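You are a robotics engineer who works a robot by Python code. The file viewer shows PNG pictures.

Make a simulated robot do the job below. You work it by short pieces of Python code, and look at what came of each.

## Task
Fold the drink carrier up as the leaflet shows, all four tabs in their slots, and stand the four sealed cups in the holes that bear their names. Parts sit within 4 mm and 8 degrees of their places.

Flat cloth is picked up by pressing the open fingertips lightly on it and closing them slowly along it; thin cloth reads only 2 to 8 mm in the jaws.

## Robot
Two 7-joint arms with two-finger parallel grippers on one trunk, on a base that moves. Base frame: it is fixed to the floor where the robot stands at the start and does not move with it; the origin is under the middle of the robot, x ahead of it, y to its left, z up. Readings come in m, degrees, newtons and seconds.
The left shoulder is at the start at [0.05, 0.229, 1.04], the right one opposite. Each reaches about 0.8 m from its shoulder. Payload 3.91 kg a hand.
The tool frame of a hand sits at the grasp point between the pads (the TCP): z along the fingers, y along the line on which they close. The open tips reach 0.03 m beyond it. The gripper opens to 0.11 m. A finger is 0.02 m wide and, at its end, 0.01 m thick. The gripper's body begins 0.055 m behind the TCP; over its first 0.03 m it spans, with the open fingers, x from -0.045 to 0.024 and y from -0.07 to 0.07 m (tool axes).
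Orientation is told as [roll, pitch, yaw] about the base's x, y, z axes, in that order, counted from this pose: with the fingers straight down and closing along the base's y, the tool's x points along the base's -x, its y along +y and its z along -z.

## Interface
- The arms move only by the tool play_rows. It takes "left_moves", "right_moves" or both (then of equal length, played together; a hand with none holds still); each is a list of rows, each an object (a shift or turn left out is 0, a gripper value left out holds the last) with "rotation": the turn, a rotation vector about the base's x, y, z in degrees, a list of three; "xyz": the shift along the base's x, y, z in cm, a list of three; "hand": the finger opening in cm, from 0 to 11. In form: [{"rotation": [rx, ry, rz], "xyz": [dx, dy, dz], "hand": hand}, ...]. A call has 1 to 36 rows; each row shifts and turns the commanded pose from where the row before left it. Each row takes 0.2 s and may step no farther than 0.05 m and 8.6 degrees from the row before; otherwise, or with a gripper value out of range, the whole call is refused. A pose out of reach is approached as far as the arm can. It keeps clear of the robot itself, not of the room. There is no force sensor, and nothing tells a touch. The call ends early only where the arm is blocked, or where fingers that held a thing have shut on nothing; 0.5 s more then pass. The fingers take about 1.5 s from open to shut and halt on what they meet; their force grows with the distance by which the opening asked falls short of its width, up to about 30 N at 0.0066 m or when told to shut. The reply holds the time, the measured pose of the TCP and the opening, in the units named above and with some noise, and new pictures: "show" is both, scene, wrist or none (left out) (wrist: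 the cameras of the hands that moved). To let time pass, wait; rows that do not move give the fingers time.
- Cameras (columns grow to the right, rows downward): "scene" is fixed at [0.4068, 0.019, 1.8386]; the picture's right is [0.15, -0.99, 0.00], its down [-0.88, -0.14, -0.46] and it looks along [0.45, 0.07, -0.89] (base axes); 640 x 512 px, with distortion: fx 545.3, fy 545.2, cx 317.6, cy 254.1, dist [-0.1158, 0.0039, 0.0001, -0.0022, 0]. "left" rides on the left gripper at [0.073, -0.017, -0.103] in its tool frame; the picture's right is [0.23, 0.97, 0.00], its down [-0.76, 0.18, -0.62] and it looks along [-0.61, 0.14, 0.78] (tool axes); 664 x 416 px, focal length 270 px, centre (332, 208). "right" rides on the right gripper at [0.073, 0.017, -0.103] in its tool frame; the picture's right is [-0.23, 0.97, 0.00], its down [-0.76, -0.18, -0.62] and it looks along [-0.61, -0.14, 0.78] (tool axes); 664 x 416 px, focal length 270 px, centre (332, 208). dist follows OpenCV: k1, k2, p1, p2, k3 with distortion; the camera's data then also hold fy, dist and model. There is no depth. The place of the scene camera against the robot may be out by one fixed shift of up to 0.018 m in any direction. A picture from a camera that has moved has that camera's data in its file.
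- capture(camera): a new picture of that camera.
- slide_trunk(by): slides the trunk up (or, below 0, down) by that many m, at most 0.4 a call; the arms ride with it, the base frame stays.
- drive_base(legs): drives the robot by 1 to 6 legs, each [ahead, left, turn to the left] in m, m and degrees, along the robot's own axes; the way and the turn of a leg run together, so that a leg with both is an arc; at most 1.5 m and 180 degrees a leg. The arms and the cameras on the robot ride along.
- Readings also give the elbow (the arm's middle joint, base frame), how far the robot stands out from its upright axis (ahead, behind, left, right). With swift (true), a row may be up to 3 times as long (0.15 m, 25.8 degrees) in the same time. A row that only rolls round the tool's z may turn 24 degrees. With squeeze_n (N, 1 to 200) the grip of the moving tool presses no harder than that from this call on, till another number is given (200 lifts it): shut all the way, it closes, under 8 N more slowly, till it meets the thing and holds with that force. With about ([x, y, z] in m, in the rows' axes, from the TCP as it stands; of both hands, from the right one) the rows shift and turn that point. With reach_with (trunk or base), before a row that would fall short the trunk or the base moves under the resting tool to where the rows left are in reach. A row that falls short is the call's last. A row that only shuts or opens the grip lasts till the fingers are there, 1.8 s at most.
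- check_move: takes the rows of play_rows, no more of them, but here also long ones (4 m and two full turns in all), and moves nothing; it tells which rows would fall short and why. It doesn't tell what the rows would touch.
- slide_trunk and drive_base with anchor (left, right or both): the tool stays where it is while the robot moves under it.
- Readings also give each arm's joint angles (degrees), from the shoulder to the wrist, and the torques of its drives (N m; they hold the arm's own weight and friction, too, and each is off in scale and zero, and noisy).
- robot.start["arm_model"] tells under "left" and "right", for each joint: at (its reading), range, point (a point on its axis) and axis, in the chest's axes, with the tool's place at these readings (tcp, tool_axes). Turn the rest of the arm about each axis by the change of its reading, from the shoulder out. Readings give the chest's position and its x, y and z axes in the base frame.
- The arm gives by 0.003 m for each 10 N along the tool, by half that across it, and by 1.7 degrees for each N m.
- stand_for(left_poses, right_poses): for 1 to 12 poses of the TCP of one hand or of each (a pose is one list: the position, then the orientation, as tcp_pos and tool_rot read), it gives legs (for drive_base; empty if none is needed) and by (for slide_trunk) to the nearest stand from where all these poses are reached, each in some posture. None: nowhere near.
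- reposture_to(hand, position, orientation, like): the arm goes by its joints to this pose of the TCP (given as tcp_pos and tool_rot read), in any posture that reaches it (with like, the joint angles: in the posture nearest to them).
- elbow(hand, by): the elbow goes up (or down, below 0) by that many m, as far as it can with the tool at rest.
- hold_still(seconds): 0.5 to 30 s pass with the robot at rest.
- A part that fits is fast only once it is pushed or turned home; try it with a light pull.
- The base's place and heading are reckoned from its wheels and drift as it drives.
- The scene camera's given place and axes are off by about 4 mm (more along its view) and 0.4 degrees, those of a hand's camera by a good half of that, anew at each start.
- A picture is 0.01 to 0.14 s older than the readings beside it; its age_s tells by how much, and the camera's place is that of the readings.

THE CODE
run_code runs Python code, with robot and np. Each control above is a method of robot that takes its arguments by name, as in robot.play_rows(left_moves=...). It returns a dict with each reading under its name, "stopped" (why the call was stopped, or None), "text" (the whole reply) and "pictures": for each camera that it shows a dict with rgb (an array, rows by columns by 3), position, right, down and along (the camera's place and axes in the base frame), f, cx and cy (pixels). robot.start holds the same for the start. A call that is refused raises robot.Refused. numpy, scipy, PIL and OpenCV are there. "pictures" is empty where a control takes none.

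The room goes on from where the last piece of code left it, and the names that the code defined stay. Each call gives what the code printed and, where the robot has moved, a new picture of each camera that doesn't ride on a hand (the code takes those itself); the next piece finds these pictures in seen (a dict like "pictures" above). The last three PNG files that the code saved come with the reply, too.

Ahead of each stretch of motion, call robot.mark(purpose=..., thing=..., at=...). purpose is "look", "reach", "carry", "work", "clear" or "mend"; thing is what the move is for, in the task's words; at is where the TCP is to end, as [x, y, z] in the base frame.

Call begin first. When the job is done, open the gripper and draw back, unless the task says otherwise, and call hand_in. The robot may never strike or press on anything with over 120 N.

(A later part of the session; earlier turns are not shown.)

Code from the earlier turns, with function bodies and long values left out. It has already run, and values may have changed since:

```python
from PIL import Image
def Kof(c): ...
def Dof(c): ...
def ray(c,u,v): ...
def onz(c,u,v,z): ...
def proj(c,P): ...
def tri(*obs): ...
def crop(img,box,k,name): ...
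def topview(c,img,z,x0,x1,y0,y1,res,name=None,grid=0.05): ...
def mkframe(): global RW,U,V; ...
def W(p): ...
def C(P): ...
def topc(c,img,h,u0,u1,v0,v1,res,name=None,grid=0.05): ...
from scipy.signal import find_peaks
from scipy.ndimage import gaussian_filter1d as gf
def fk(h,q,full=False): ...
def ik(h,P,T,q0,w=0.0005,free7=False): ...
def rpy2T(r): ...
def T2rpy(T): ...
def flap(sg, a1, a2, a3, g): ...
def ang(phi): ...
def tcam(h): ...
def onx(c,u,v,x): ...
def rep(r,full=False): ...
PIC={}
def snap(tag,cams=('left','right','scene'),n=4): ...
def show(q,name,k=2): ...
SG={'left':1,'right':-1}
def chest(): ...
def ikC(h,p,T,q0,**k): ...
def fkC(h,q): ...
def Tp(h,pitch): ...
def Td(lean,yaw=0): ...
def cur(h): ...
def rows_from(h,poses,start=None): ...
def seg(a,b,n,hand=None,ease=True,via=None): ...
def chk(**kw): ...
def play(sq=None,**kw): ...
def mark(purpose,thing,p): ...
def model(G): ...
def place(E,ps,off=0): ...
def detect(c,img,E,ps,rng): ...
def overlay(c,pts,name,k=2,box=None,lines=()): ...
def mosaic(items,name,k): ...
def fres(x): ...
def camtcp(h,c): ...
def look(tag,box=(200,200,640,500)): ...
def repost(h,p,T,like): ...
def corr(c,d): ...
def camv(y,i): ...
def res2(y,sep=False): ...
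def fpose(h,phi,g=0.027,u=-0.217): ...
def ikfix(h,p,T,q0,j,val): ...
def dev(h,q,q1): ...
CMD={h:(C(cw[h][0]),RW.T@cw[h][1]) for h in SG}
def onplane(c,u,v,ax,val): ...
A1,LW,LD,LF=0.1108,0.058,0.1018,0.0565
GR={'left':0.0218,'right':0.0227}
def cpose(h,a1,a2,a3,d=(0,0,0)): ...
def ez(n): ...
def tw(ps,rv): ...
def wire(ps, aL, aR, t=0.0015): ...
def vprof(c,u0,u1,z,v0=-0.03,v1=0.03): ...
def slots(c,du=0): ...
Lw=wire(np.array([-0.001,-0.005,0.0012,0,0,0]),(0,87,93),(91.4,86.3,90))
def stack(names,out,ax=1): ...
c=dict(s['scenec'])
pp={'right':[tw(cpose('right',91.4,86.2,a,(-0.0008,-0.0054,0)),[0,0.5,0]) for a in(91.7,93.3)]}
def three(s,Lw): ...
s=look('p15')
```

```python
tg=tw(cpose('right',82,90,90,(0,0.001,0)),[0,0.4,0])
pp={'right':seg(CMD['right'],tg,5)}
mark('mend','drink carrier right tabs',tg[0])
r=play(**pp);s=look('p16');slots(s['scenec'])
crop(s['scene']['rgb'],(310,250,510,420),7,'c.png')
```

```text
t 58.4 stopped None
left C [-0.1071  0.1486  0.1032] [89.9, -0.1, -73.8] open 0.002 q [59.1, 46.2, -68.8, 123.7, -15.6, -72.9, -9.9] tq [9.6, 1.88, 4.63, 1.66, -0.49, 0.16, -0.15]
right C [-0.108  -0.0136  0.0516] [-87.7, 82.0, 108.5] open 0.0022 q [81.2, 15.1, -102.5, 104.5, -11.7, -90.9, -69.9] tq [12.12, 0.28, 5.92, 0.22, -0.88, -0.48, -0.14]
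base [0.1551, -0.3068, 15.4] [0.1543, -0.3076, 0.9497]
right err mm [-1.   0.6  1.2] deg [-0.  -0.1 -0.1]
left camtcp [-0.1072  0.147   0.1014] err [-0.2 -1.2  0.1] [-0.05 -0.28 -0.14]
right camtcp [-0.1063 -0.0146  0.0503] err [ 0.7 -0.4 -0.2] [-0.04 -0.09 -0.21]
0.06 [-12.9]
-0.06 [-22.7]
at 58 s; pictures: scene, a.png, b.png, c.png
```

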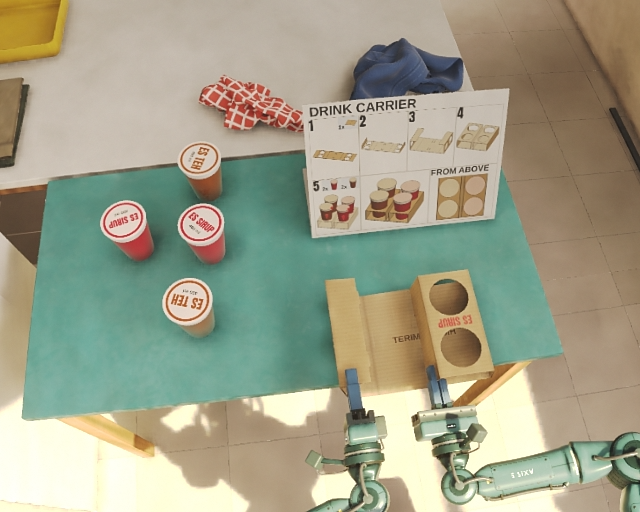

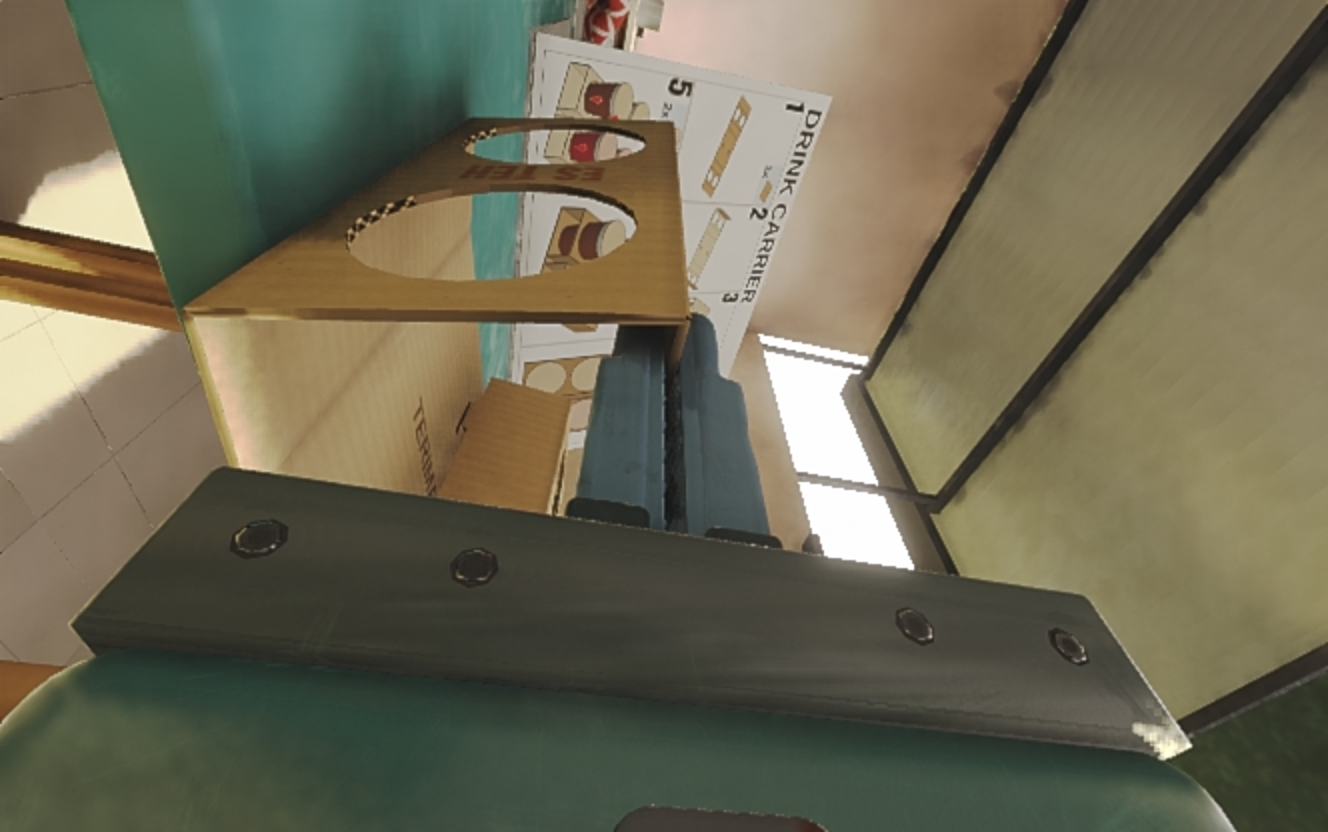

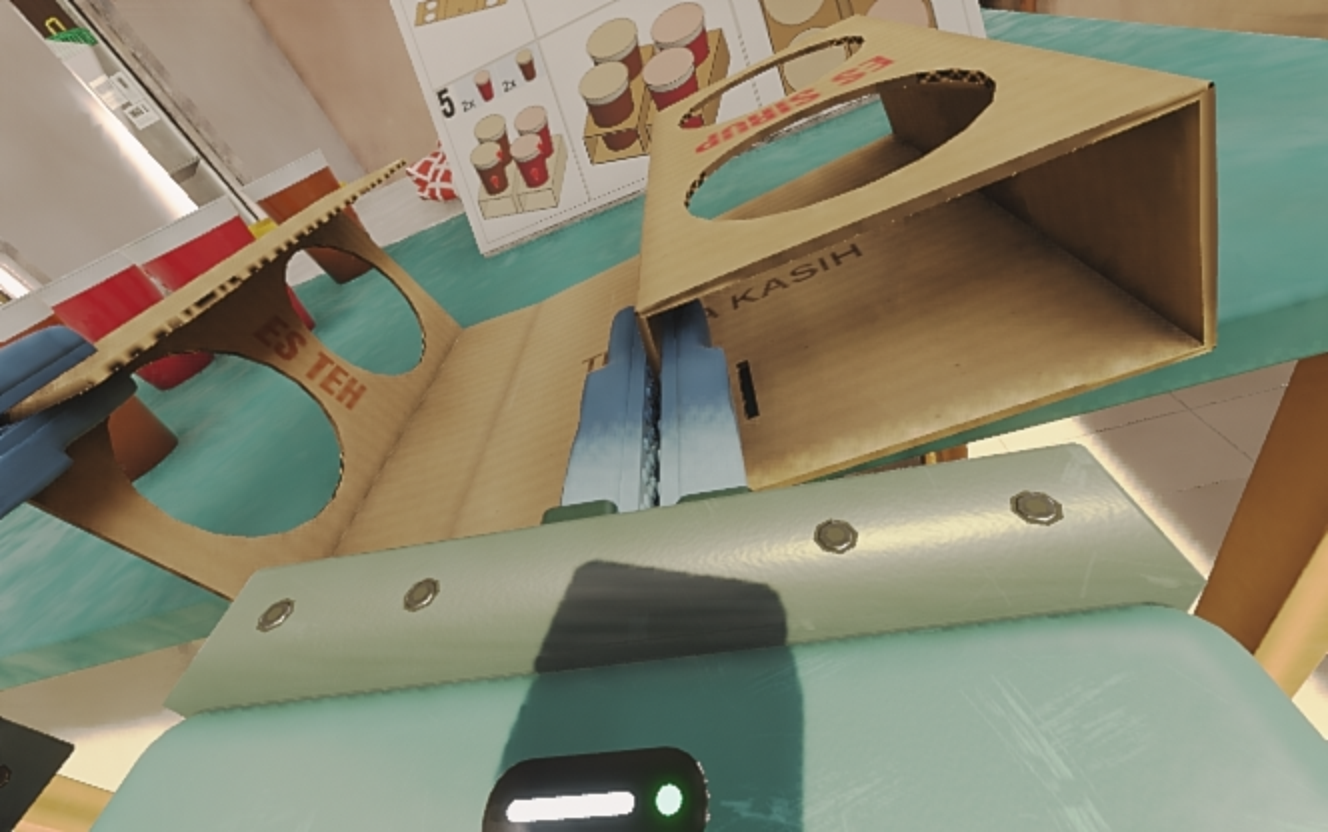

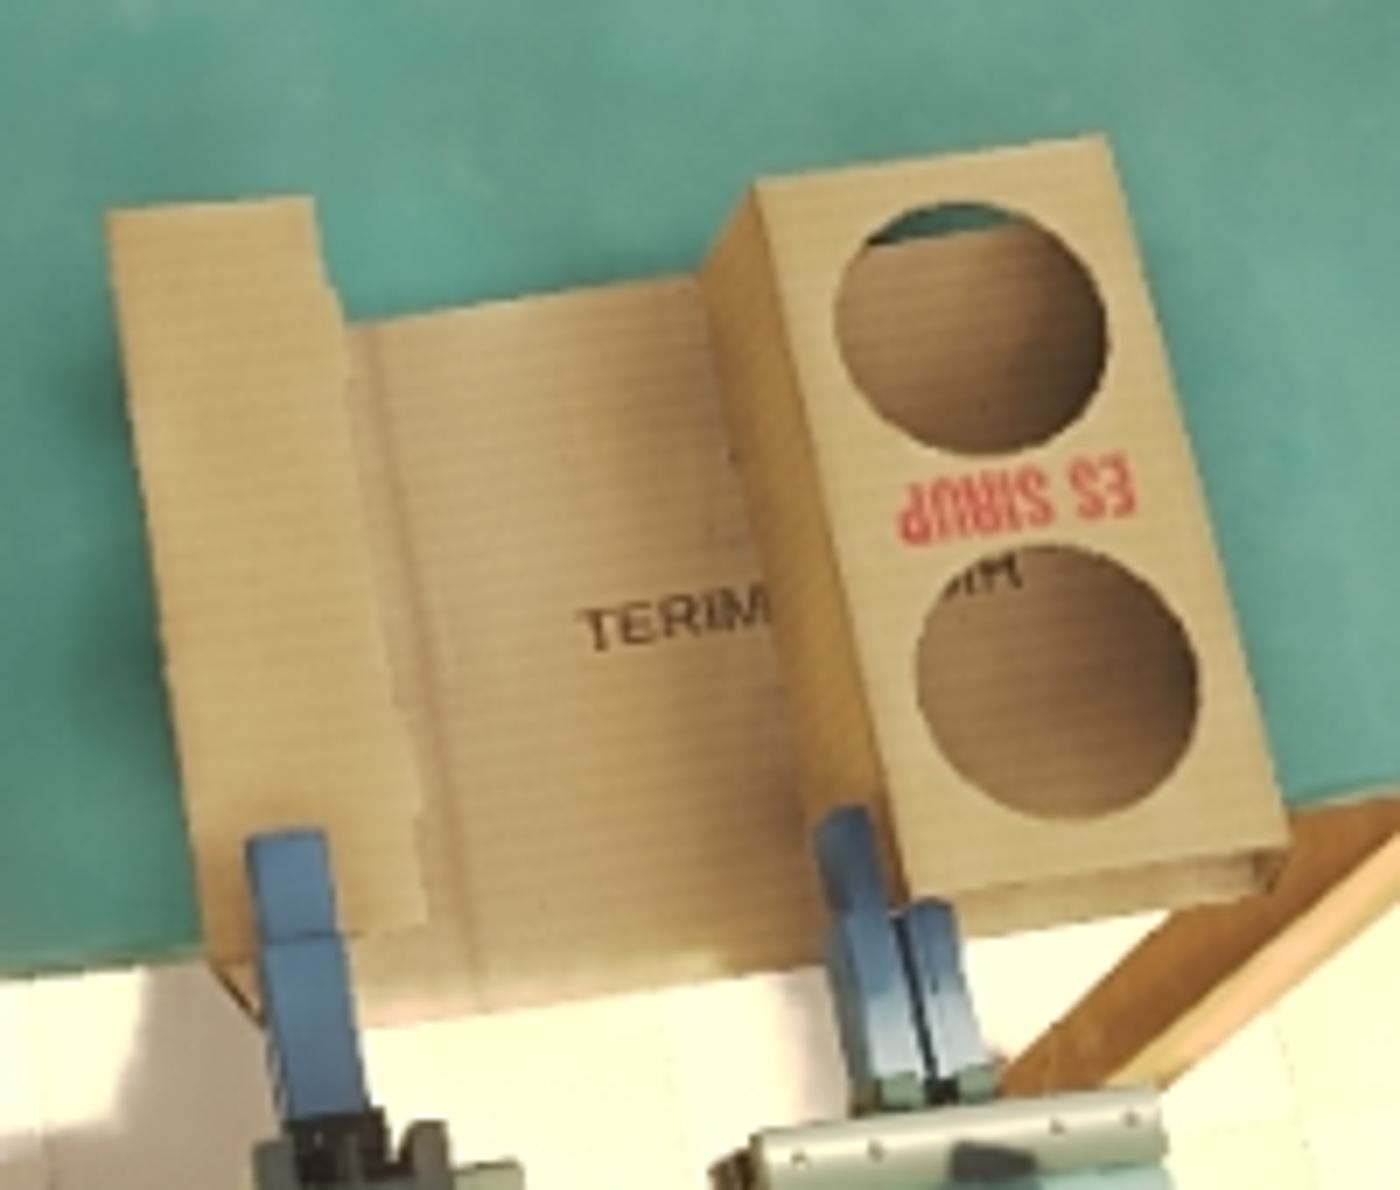

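```python
def A_(p,q,sg): return np.degrees(np.arctan2(q[2]-p[2],sg*(q[1]-p[1])))
D={'p11':[(646,313),(1172,210),(1125,374),(1103,452)],
'p12':[(646,313),(1172,206),(1101,431),(1030,449)],
'p13':[(646,313),(1176,197),(1112,427),(1000,452)],
'p15':[(656,313),(1205,166),(1163,402),(800,481)],
'p16':[(646,313),(1205,94),(1208,346),(800,478)]}
for k,pts in D.items():
    c=PIC[k]['rightc'];P=[onplane(c,a/2-.25,b/2-.25,0,-0.1052) for a,b in pts]
    T=camtcp('right',PIC[k]['right'])[1];fl=A_([0,0,0],-T[:,0],-1)%360
    b0,b1,b2=A_(P[3],P[2],-1),A_(P[2],P[1],-1),A_(P[1],P[0],-1)%360
    print(k,np.array(P)[:,1:].ravel()*1000,'len',np.linalg.norm(P[0]-P[1]).round(4),np.linalg.norm(P[1]-P[2]).round(4),'\n   base %.1f a1 %.1f a2 %.1f a3 %.1f'%(b0,b1-b0,b2-b1,fl-b2))
D={'p11':[(680,321),(143,208),(172,313)],'p12':[(680,321),(147,221),(176,318)],'p15':[(680,321),(185,305),(205,385)],'p16':[(680,321),(190,316),(209,392)]}
for k,pts in D.items():
    c=PIC[k]['leftc'];P=[onplane(c,a/2-.25,b/2-.25,0,-0.1062) for a,b in pts];print(k,np.array(P)[:,1:].ravel()*1000,A_(P[1],P[0],1))
crop(s['left']['rgb']*1.4,(190,165,310,265),10,'b.png')
crop(s['right']['rgb']*1.2,(260,0,620,260),4,'a.png')
```

```text
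p11 [-167.3937  102.8689 -166.6517    1.2877 -128.2276   -1.1255 -103.0656   -2.7406] len 0.1016 0.0385 
   base 3.7 a1 -0.1 a2 86.0 a3 90.6
p12 [ -18.4327   71.6423 -117.7331   56.5462 -111.4447    0.5006  -95.2765    0.3125] len 0.1004 0.0564 
   base 0.7 a1 82.9 a2 87.8 a3 90.4
p13 [ -13.8965   61.0093 -115.4658   57.7526 -117.2544   -0.3149  -91.2941   -1.9594] len 0.1016 0.0581 
   base 3.6 a1 88.1 a2 86.4 a3 89.5
p15 [ -16.7697   61.864  -119.3881   68.7778 -130.8973   11.536   -43.6321    3.1309] len 0.1029 0.0584 
   base 5.5 a1 95.9 a2 82.5 a3 86.6
p16 [ -18.4185   70.34   -120.7191   74.2904 -132.7735   17.2381  -38.7154    8.6519] len 0.1024 0.0583 
   base 5.2 a1 96.7 a2 80.3 a3 79.8
p11 [166.6508 103.9206 167.2022   3.805  145.2643   2.1627] 90.31558555216535
p12 [169.6242 101.6311 167.5219   1.7378 146.9555   0.5702] 88.79436142871761
p15 [167.8513 100.2262 148.1448   1.5149 127.2448  -0.2392] 78.70998756839246
p16 [167.7815 100.5286 145.6269   2.169  125.3452   0.5297] 77.30650274044105
at 58 s; pictures: b.png, a.png
```

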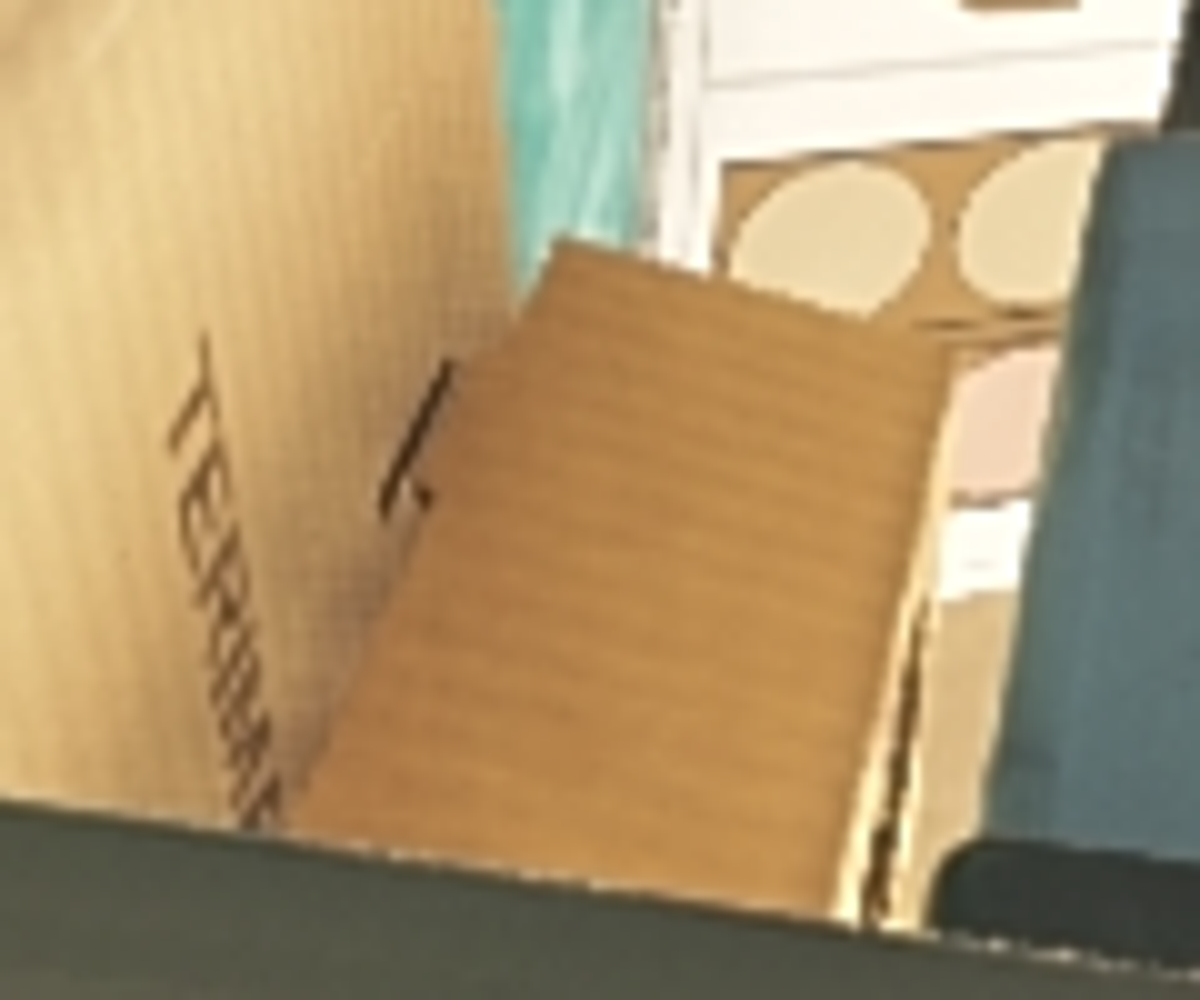

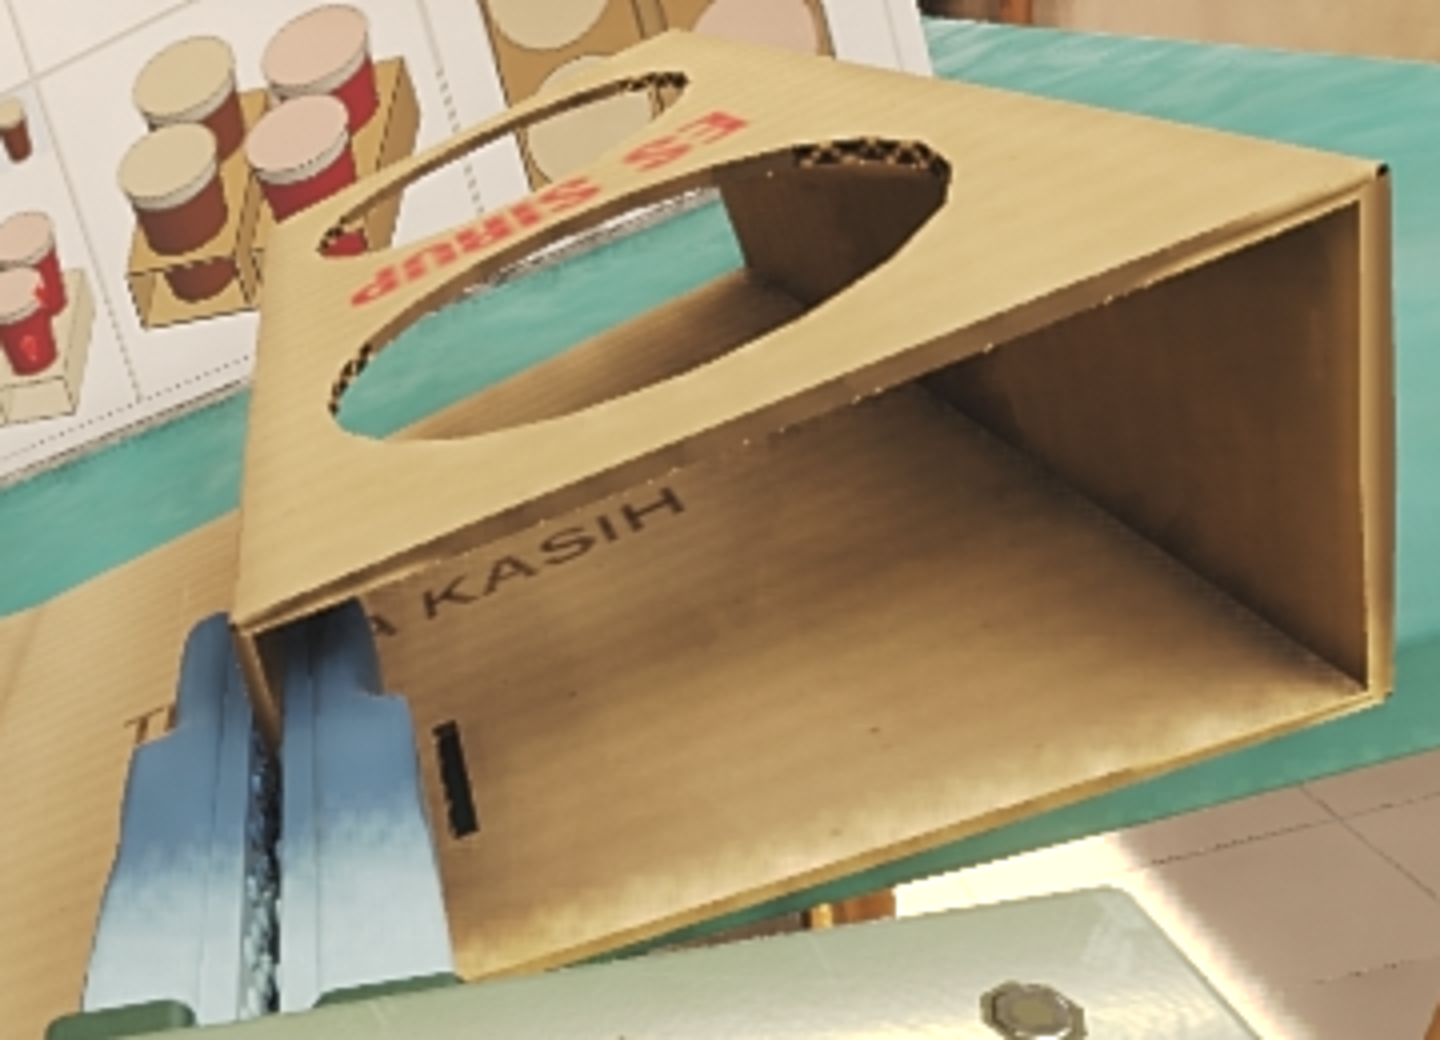

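```python
VB=-0.021
def sm(x): x=np.clip(x,0,1);return 3*x*x-2*x**3
e_=ez(18);R_=[];L_=[]
p_start=cpose('right',101.9,80.3,79.8,(0,-0.022,0.0165));d0=CMD['right'][0]-p_start[0];print(d0)
for e in e_:
    a23=80+10*sm((e-0.45)/0.55);tot=262-(262-186)*e
    R_.append(tw(cpose('right',tot-2*a23,a23,a23,np.array([0,VB-0.001*(1-e),0.0165*(1-sm(e/0.3))])+d0*(1-sm(e/0.3))),[0,0.3,0]))
    L_.append(tw(cpose('left',0,90,90,(0,VB*sm(e/0.5),-0.001)),[0,0.4,0]))
print(np.array([p[0] for p in R_]))
k=chk(right=R_,left=L_)
if 'every row' in k['text']:
    mark('mend','drink carrier right wall',R_[-1][0])
    r=play(right=R_,left=L_);s=look('p17')
    def slots(c,du=0):
        for u in(0.06,-0.06):
            vs,p=vprof(c,u+du-.011,u+du+.011,0.002,-0.07,0.04);pk,_=find_peaks(-gf(p,6),prominence=20);print(u,(vs[pk]*1000).round(1))
    slots(s['scenec'])
    Lw=wire(np.array([-0.001,VB,0.001,0,0,0]),(0,90,90),(6,90,90))
    overlay(s['leftc'],[],'a.png',2,None,Lw);overlay(s['rightc'],[],'b.png',2,None,Lw);overlay(s['scenec'],[],'c.png',6,(310,240,550,420),Lw)
```

```text
[0.     0.0021 0.0023]
[[-0.107  -0.0155  0.0551]
 [-0.107  -0.0178  0.0591]
 [-0.107  -0.0211  0.0623]
 [-0.107  -0.0253  0.0651]
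 [-0.107  -0.0305  0.0685]
 [-0.107  -0.0365  0.0745]
 [-0.107  -0.0432  0.0826]
 [-0.107  -0.0509  0.0904]
 [-0.107  -0.06    0.0976]
 [-0.107  -0.0719  0.1041]
 [-0.107  -0.0856  0.109 ]
 [-0.107  -0.1     0.1118]
 [-0.107  -0.1139  0.1127]
 [-0.107  -0.1263  0.112 ]
 [-0.107  -0.1369  0.1106]
 [-0.107  -0.1454  0.1089]
 [-0.107  -0.1519  0.1074]
 [-0.107  -0.1566  0.1062]]
every row is in reach
t 62.3 stopped None
left C [-0.1064  0.1271  0.1015] [89.9, -0.1, -73.8] open 0.002 q [60.9, 42.4, -70.8, 122.5, -15.9, -75.8, -10.2] tq [9.44, 1.06, 4.47, 2.15, -0.53, 0.19, -0.1]
right C [-0.1082 -0.155   0.1073] [-90.0, 6.2, 106.3] open 0.0022 q [66.0, 42.9, -75.1, 122.1, -13.7, -75.2, -13.8] tq [9.27, 2.07, 4.67, 1.38, -0.28, -0.05, -0.1]
base [0.1551, -0.3068, 15.4] [0.1523, -0.3068, 0.9488]
right err mm [-1.2  1.6  1. ] deg [-0.2 -0.3 -0. ]
left err mm [ 0.6 -0.1  0.2] deg [-0.1 -0.3 -0.1]
left camtcp [-0.1066  0.1255  0.1016] err [ 0.4 -1.7  0.3] [-0.07 -0.28 -0.12]
right camtcp [-0.1062 -0.1551  0.1088] err [0.8 1.5 2.6] [-0.2  -0.22  0.08]
0.06 [-52.1 -34.2]
-0.06 [-51.6 -33.4]
at 62 s; pictures: scene, a.png, b.png, c.png
```

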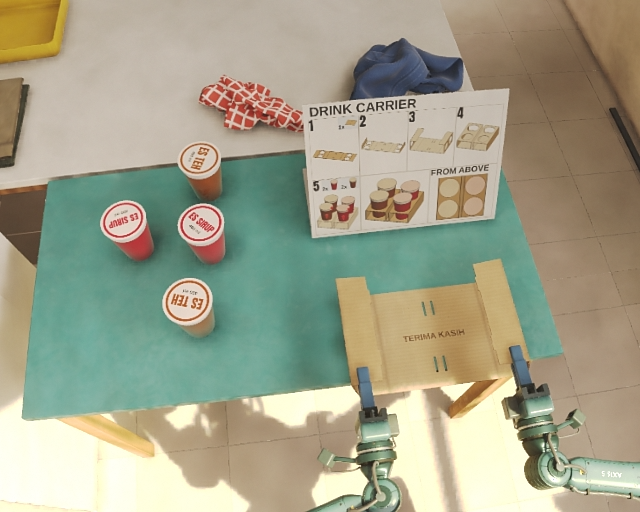

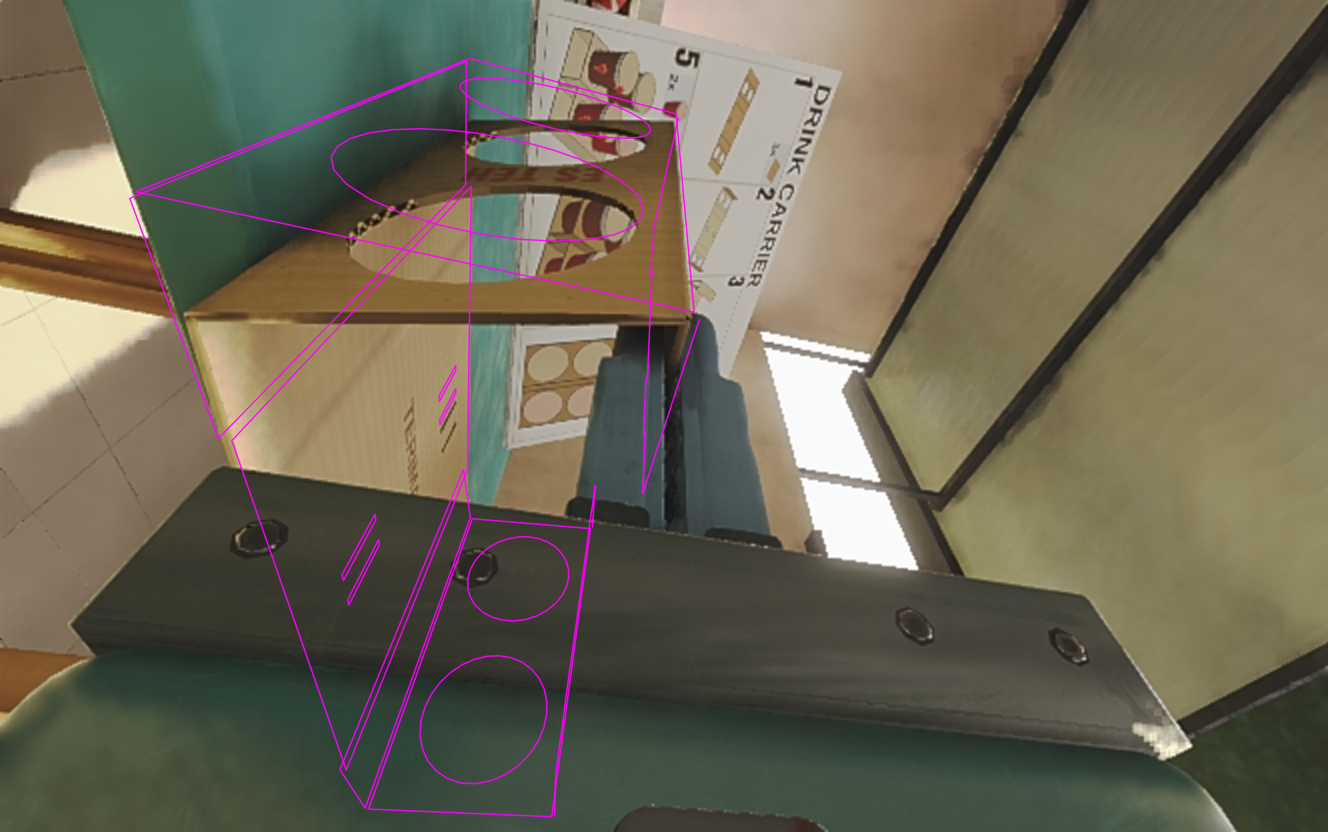

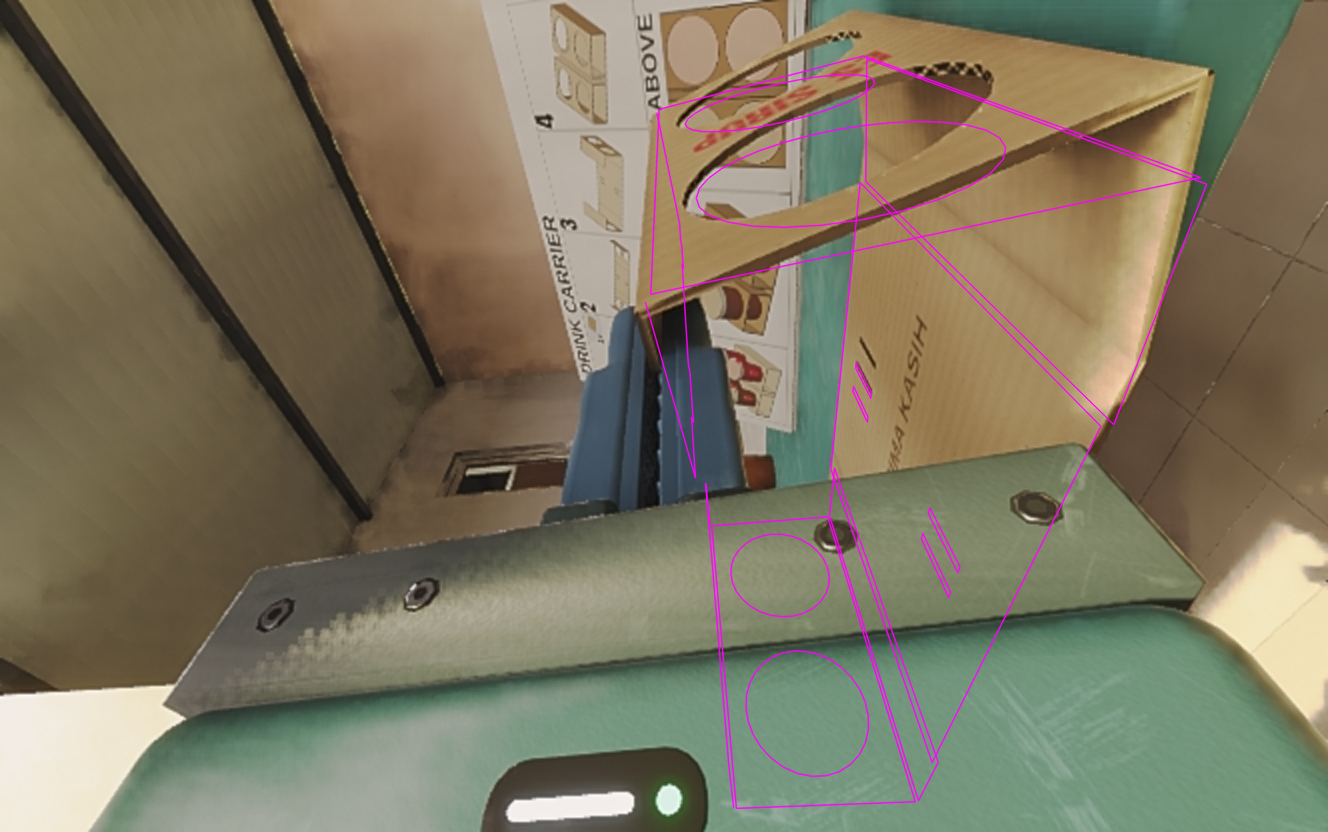

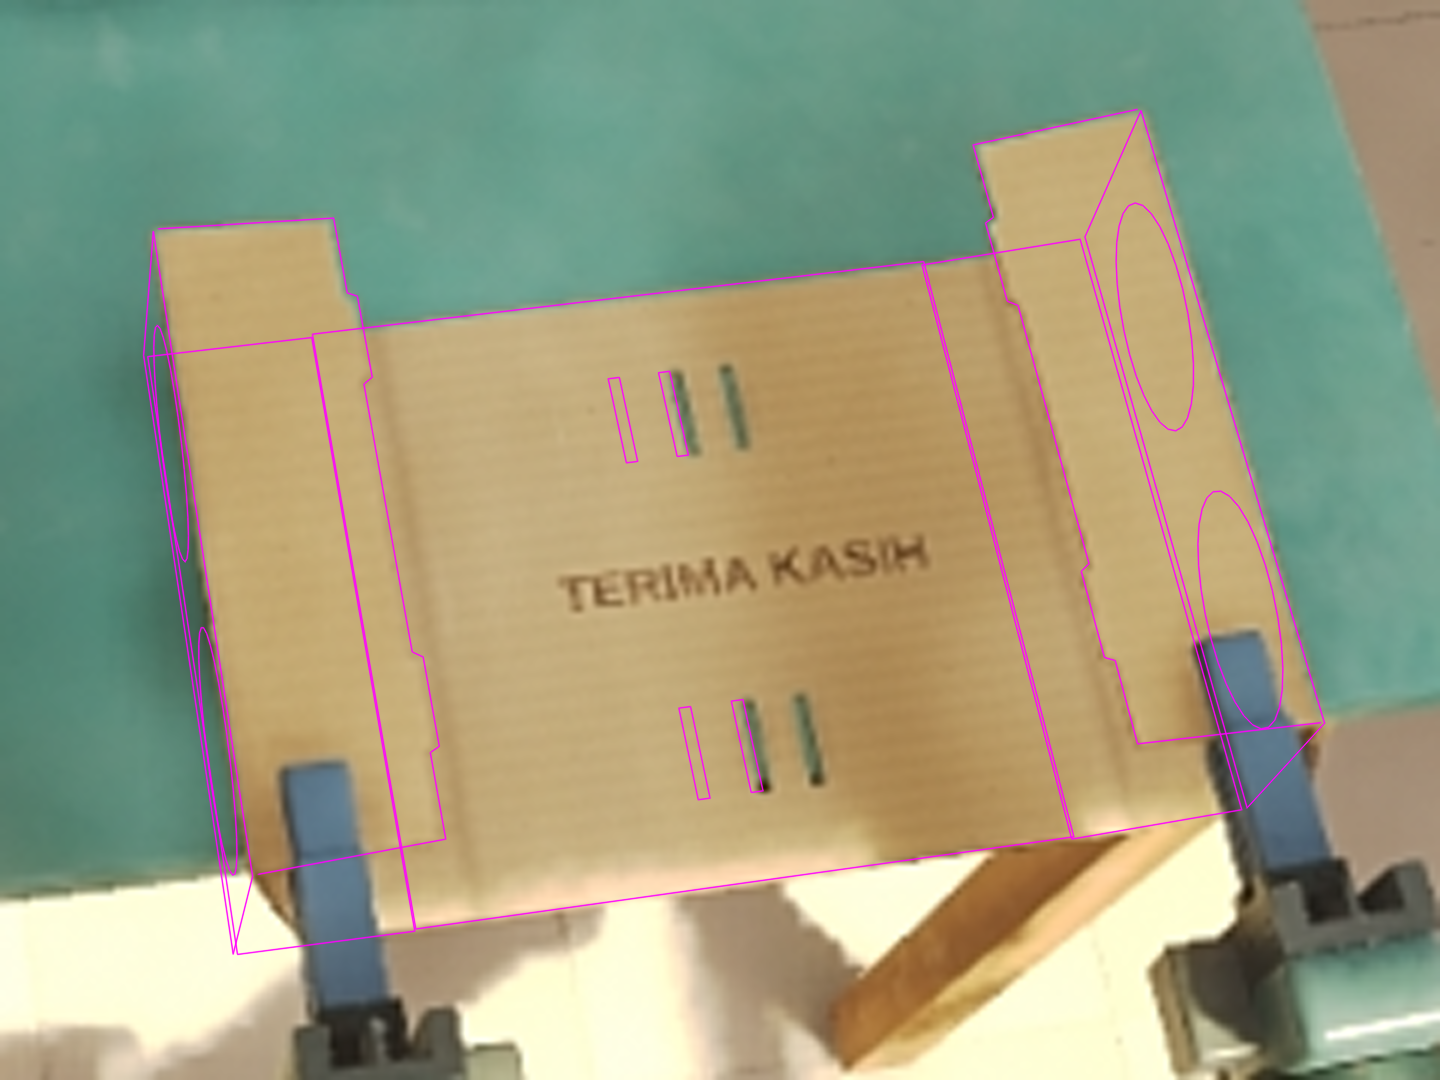

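```python
def chainik(h,vb,pose=None,g=None,z0=0.001):
    sg=SG[h];p,T=pose;c3=p+T[:,0]*(g or GR[h]);fl=A_([0,0,0],-T[:,0],sg)%360
    x=sg*(c3[1]-vb)-A1;z=c3[2]-z0
    a2=np.arccos((x*x+z*z-LW**2-LD**2)/(2*LW*LD));a1=np.arctan2(z,x)-np.arctan2(LD*np.sin(a2),LW+LD*np.cos(a2))
    a1,a2=np.degrees([a1,a2]);return np.array([a1,a2,fl-a1-a2])
for h in SG: print(h,chainik(h,-0.0428,camtcp(h,s[h])))
for k,vb in(('p11',0.0005),('p12',-0.001),('p13',-0.0052)):
    print(k,[chainik(h,vb,camtcp(h,PIC[k][h])).round(1) for h in SG])
for h,pts,u in(('right',[(646,313),(1205,79),(1139,367)],-0.1052),('left',[(680,321),(191,319)],-0.1062)):
    P=[onplane(s[h+'c'],a/2-.25,b/2-.25,0,u) for a,b in pts];print(h,np.array(P)*1000,A_(P[1],P[0],SG[h]))
crop(s['left']['rgb']*1.2,(60,20,400,250),4,'a.png');crop(PIC['p11']['left']['rgb']*1.2,(60,20,400,250),4,'b.png')
```

```text
left [  1.0667  76.8434 102.0241]
right [13.7115 94.7744 77.7128]
p11 [array([ 1.8, 88.8, 89.4]), array([ 1. , 88.1, 91.1])]
p12 [array([-0.2, 88.7, 91.8]), array([83.7, 88. , 90.1])]
p13 [array([-0.4, 86.6, 93.9]), array([91.3, 86.3, 90. ])]
right [[-105.2    -175.526   110.0525]
 [-105.2    -206.6977   13.1737]
 [-105.2    -148.3043   -0.4767]] 107.83604810513805
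left [[-106.2     146.6004  100.6544]
 [-106.2     123.8606    2.8834]] 76.90680860571462
at 62 s; pictures: a.png, b.png
```

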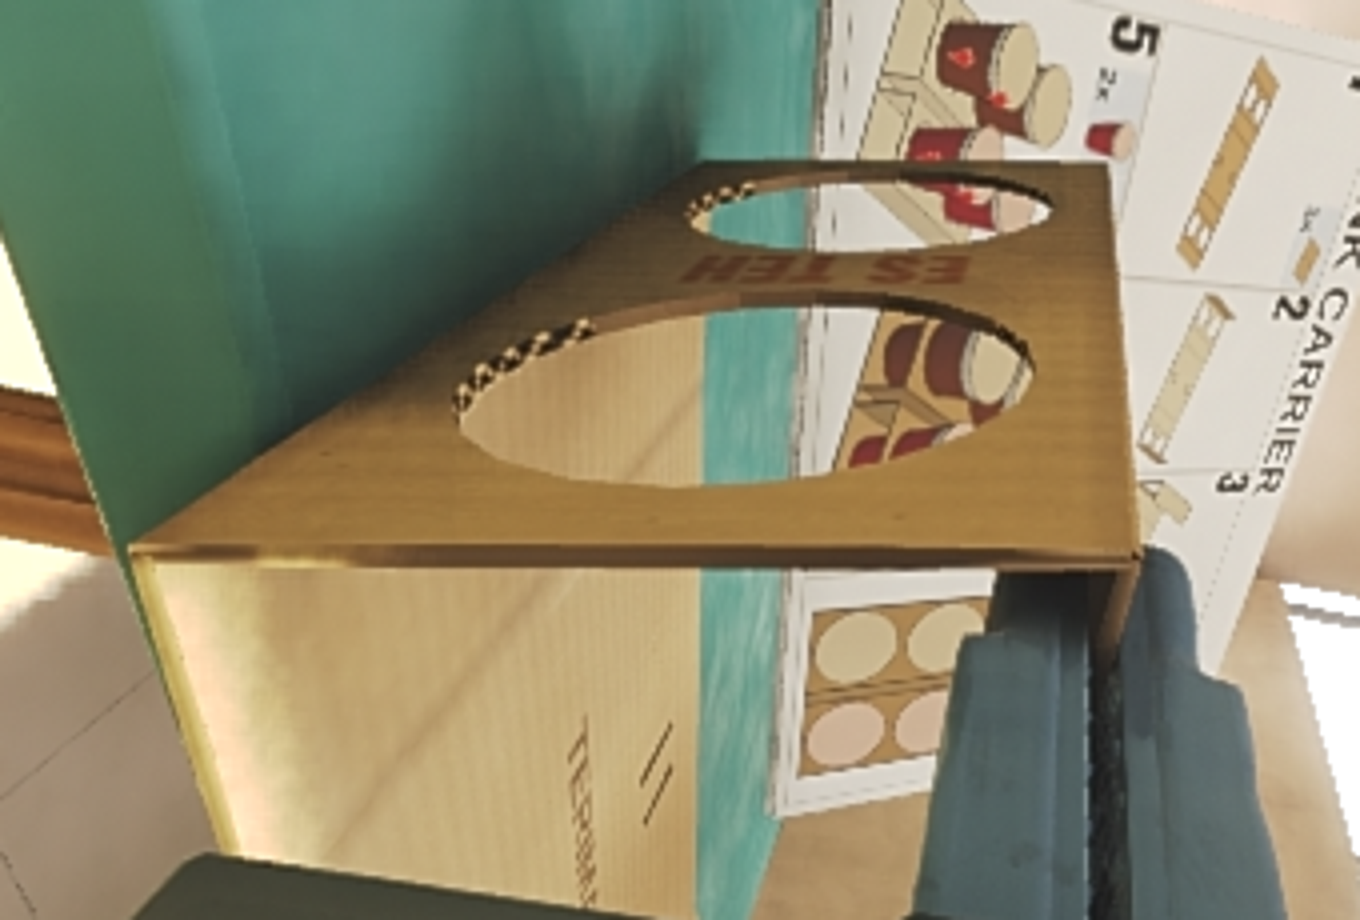

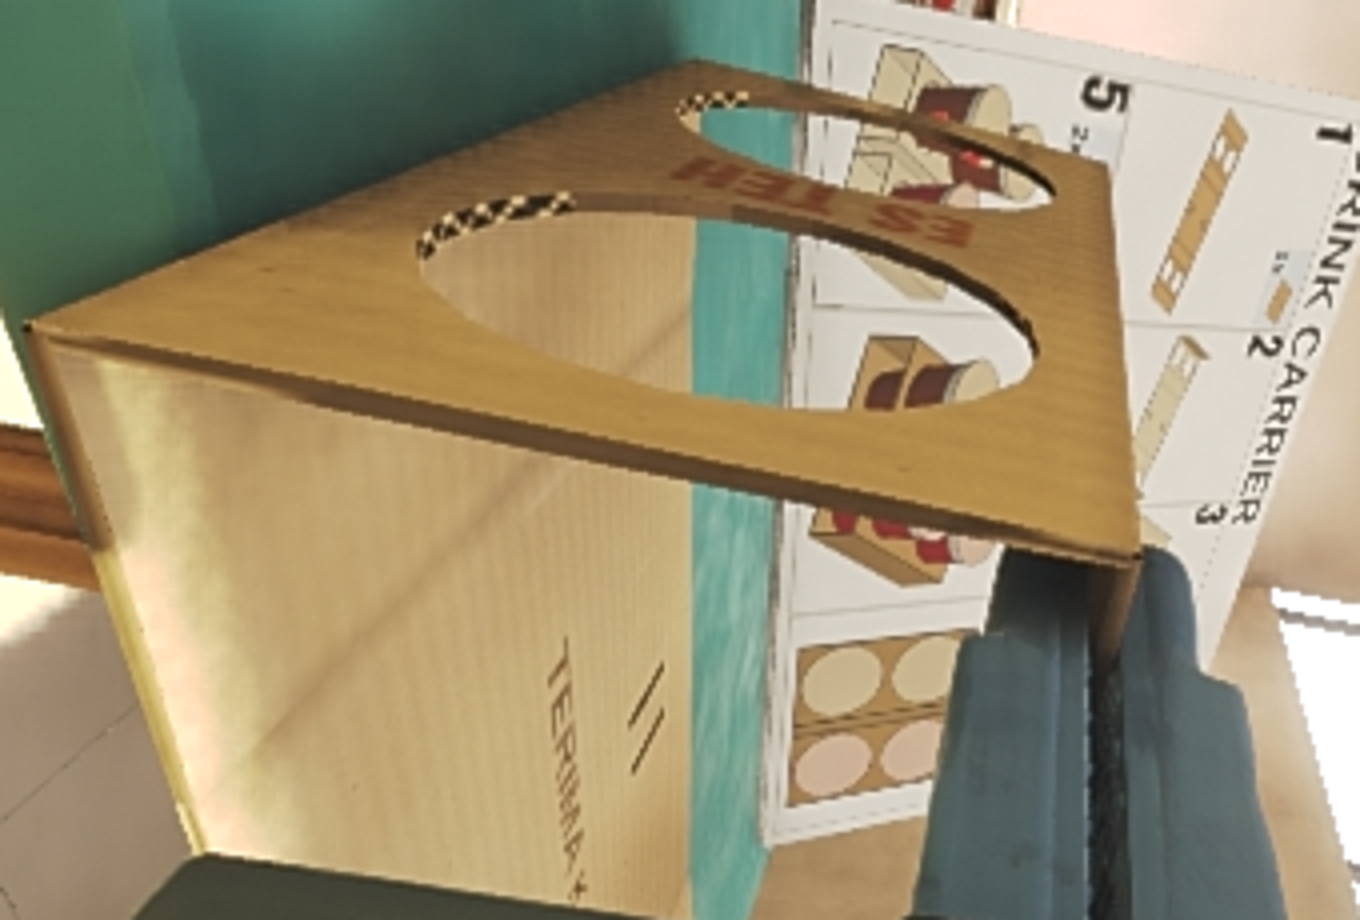

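```python
VB=-0.0428
def apath(h,keys,pitch=0.3):
    out=[];a=np.array(keys[0],float)
    for b,n in keys[1:]:
        b=np.array(b,float)
        for e in ez(n): out.append(tw(cpose(h,*(a+(b-a)*e),(0,VB,-0.0005)),[0,pitch,0]))
        a=b
    return out
R_=apath('right',[(13.7,94.8,77.7),((1.5,90,77.7),4),((1.5,90,90),3)])
L_=apath('left',[(1,77,102),((1,77,89.5),3),((3,90,90),3)])
mark('mend','drink carrier creases',R_[-1][0])
r=play(right=R_+[R_[-1]]*6,left=[(*CMD['left'],None)]*7+L_);s=look('p18')
def slotv(c):
    o=[]
    for u in(0.06,-0.06):
        vs,p=vprof(c,u-.011,u+.011,0.002,-0.09,0.03);pk,_=find_peaks(-gf(p,6),prominence=20);print(u,(vs[pk]*1000).round(1));o+=list(vs[pk])
    return np.mean(o)
vb=slotv(s['scenec']);print(vb,[chainik(h,vb,camtcp(h,s[h])).round(1) for h in SG])
```

```text
t 65.3 stopped None
left C [-0.1062  0.0997  0.1051] [89.9, 2.5, -73.5] open 0.002 q [62.0, 36.9, -71.8, 120.7, -16.7, -79.4, -14.3] tq [9.73, 0.89, 4.14, 1.59, -0.12, 0.13, -0.12]
right C [-0.1074 -0.1861  0.1057] [-89.8, 1.5, 106.5] open 0.0022 q [62.9, 48.2, -71.8, 123.3, -13.4, -70.3, -9.4] tq [8.32, 2.32, 4.29, 1.44, -0.3, -0.18, -0.15]
base [0.1551, -0.3068, 15.4] [0.1522, -0.3068, 0.9488]
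right err mm [-0.4  0.4  2.2] deg [ 0.  -0.1  0.2]
left err mm [ 0.8 -0.4  1.5] deg [-0.5 -0.2  0.2]
left camtcp [-0.1072  0.0988  0.1047] err [-0.2 -1.3  1.2] [-0.32 -0.23 -0.03]
right camtcp [-0.1066 -0.1858  0.1059] err [0.4 0.7 2.4] [-0.07 -0.01  0.11]
0.06 [-51.9 -34. ]
-0.06 [-51.8 -33.7]
-0.04284999999999865 [array([ 3. , 90. , 89.7]), array([ 3.7, 88. , 89.9])]
at 65 s; pictures: scene, a.png, b.png, c.png
```

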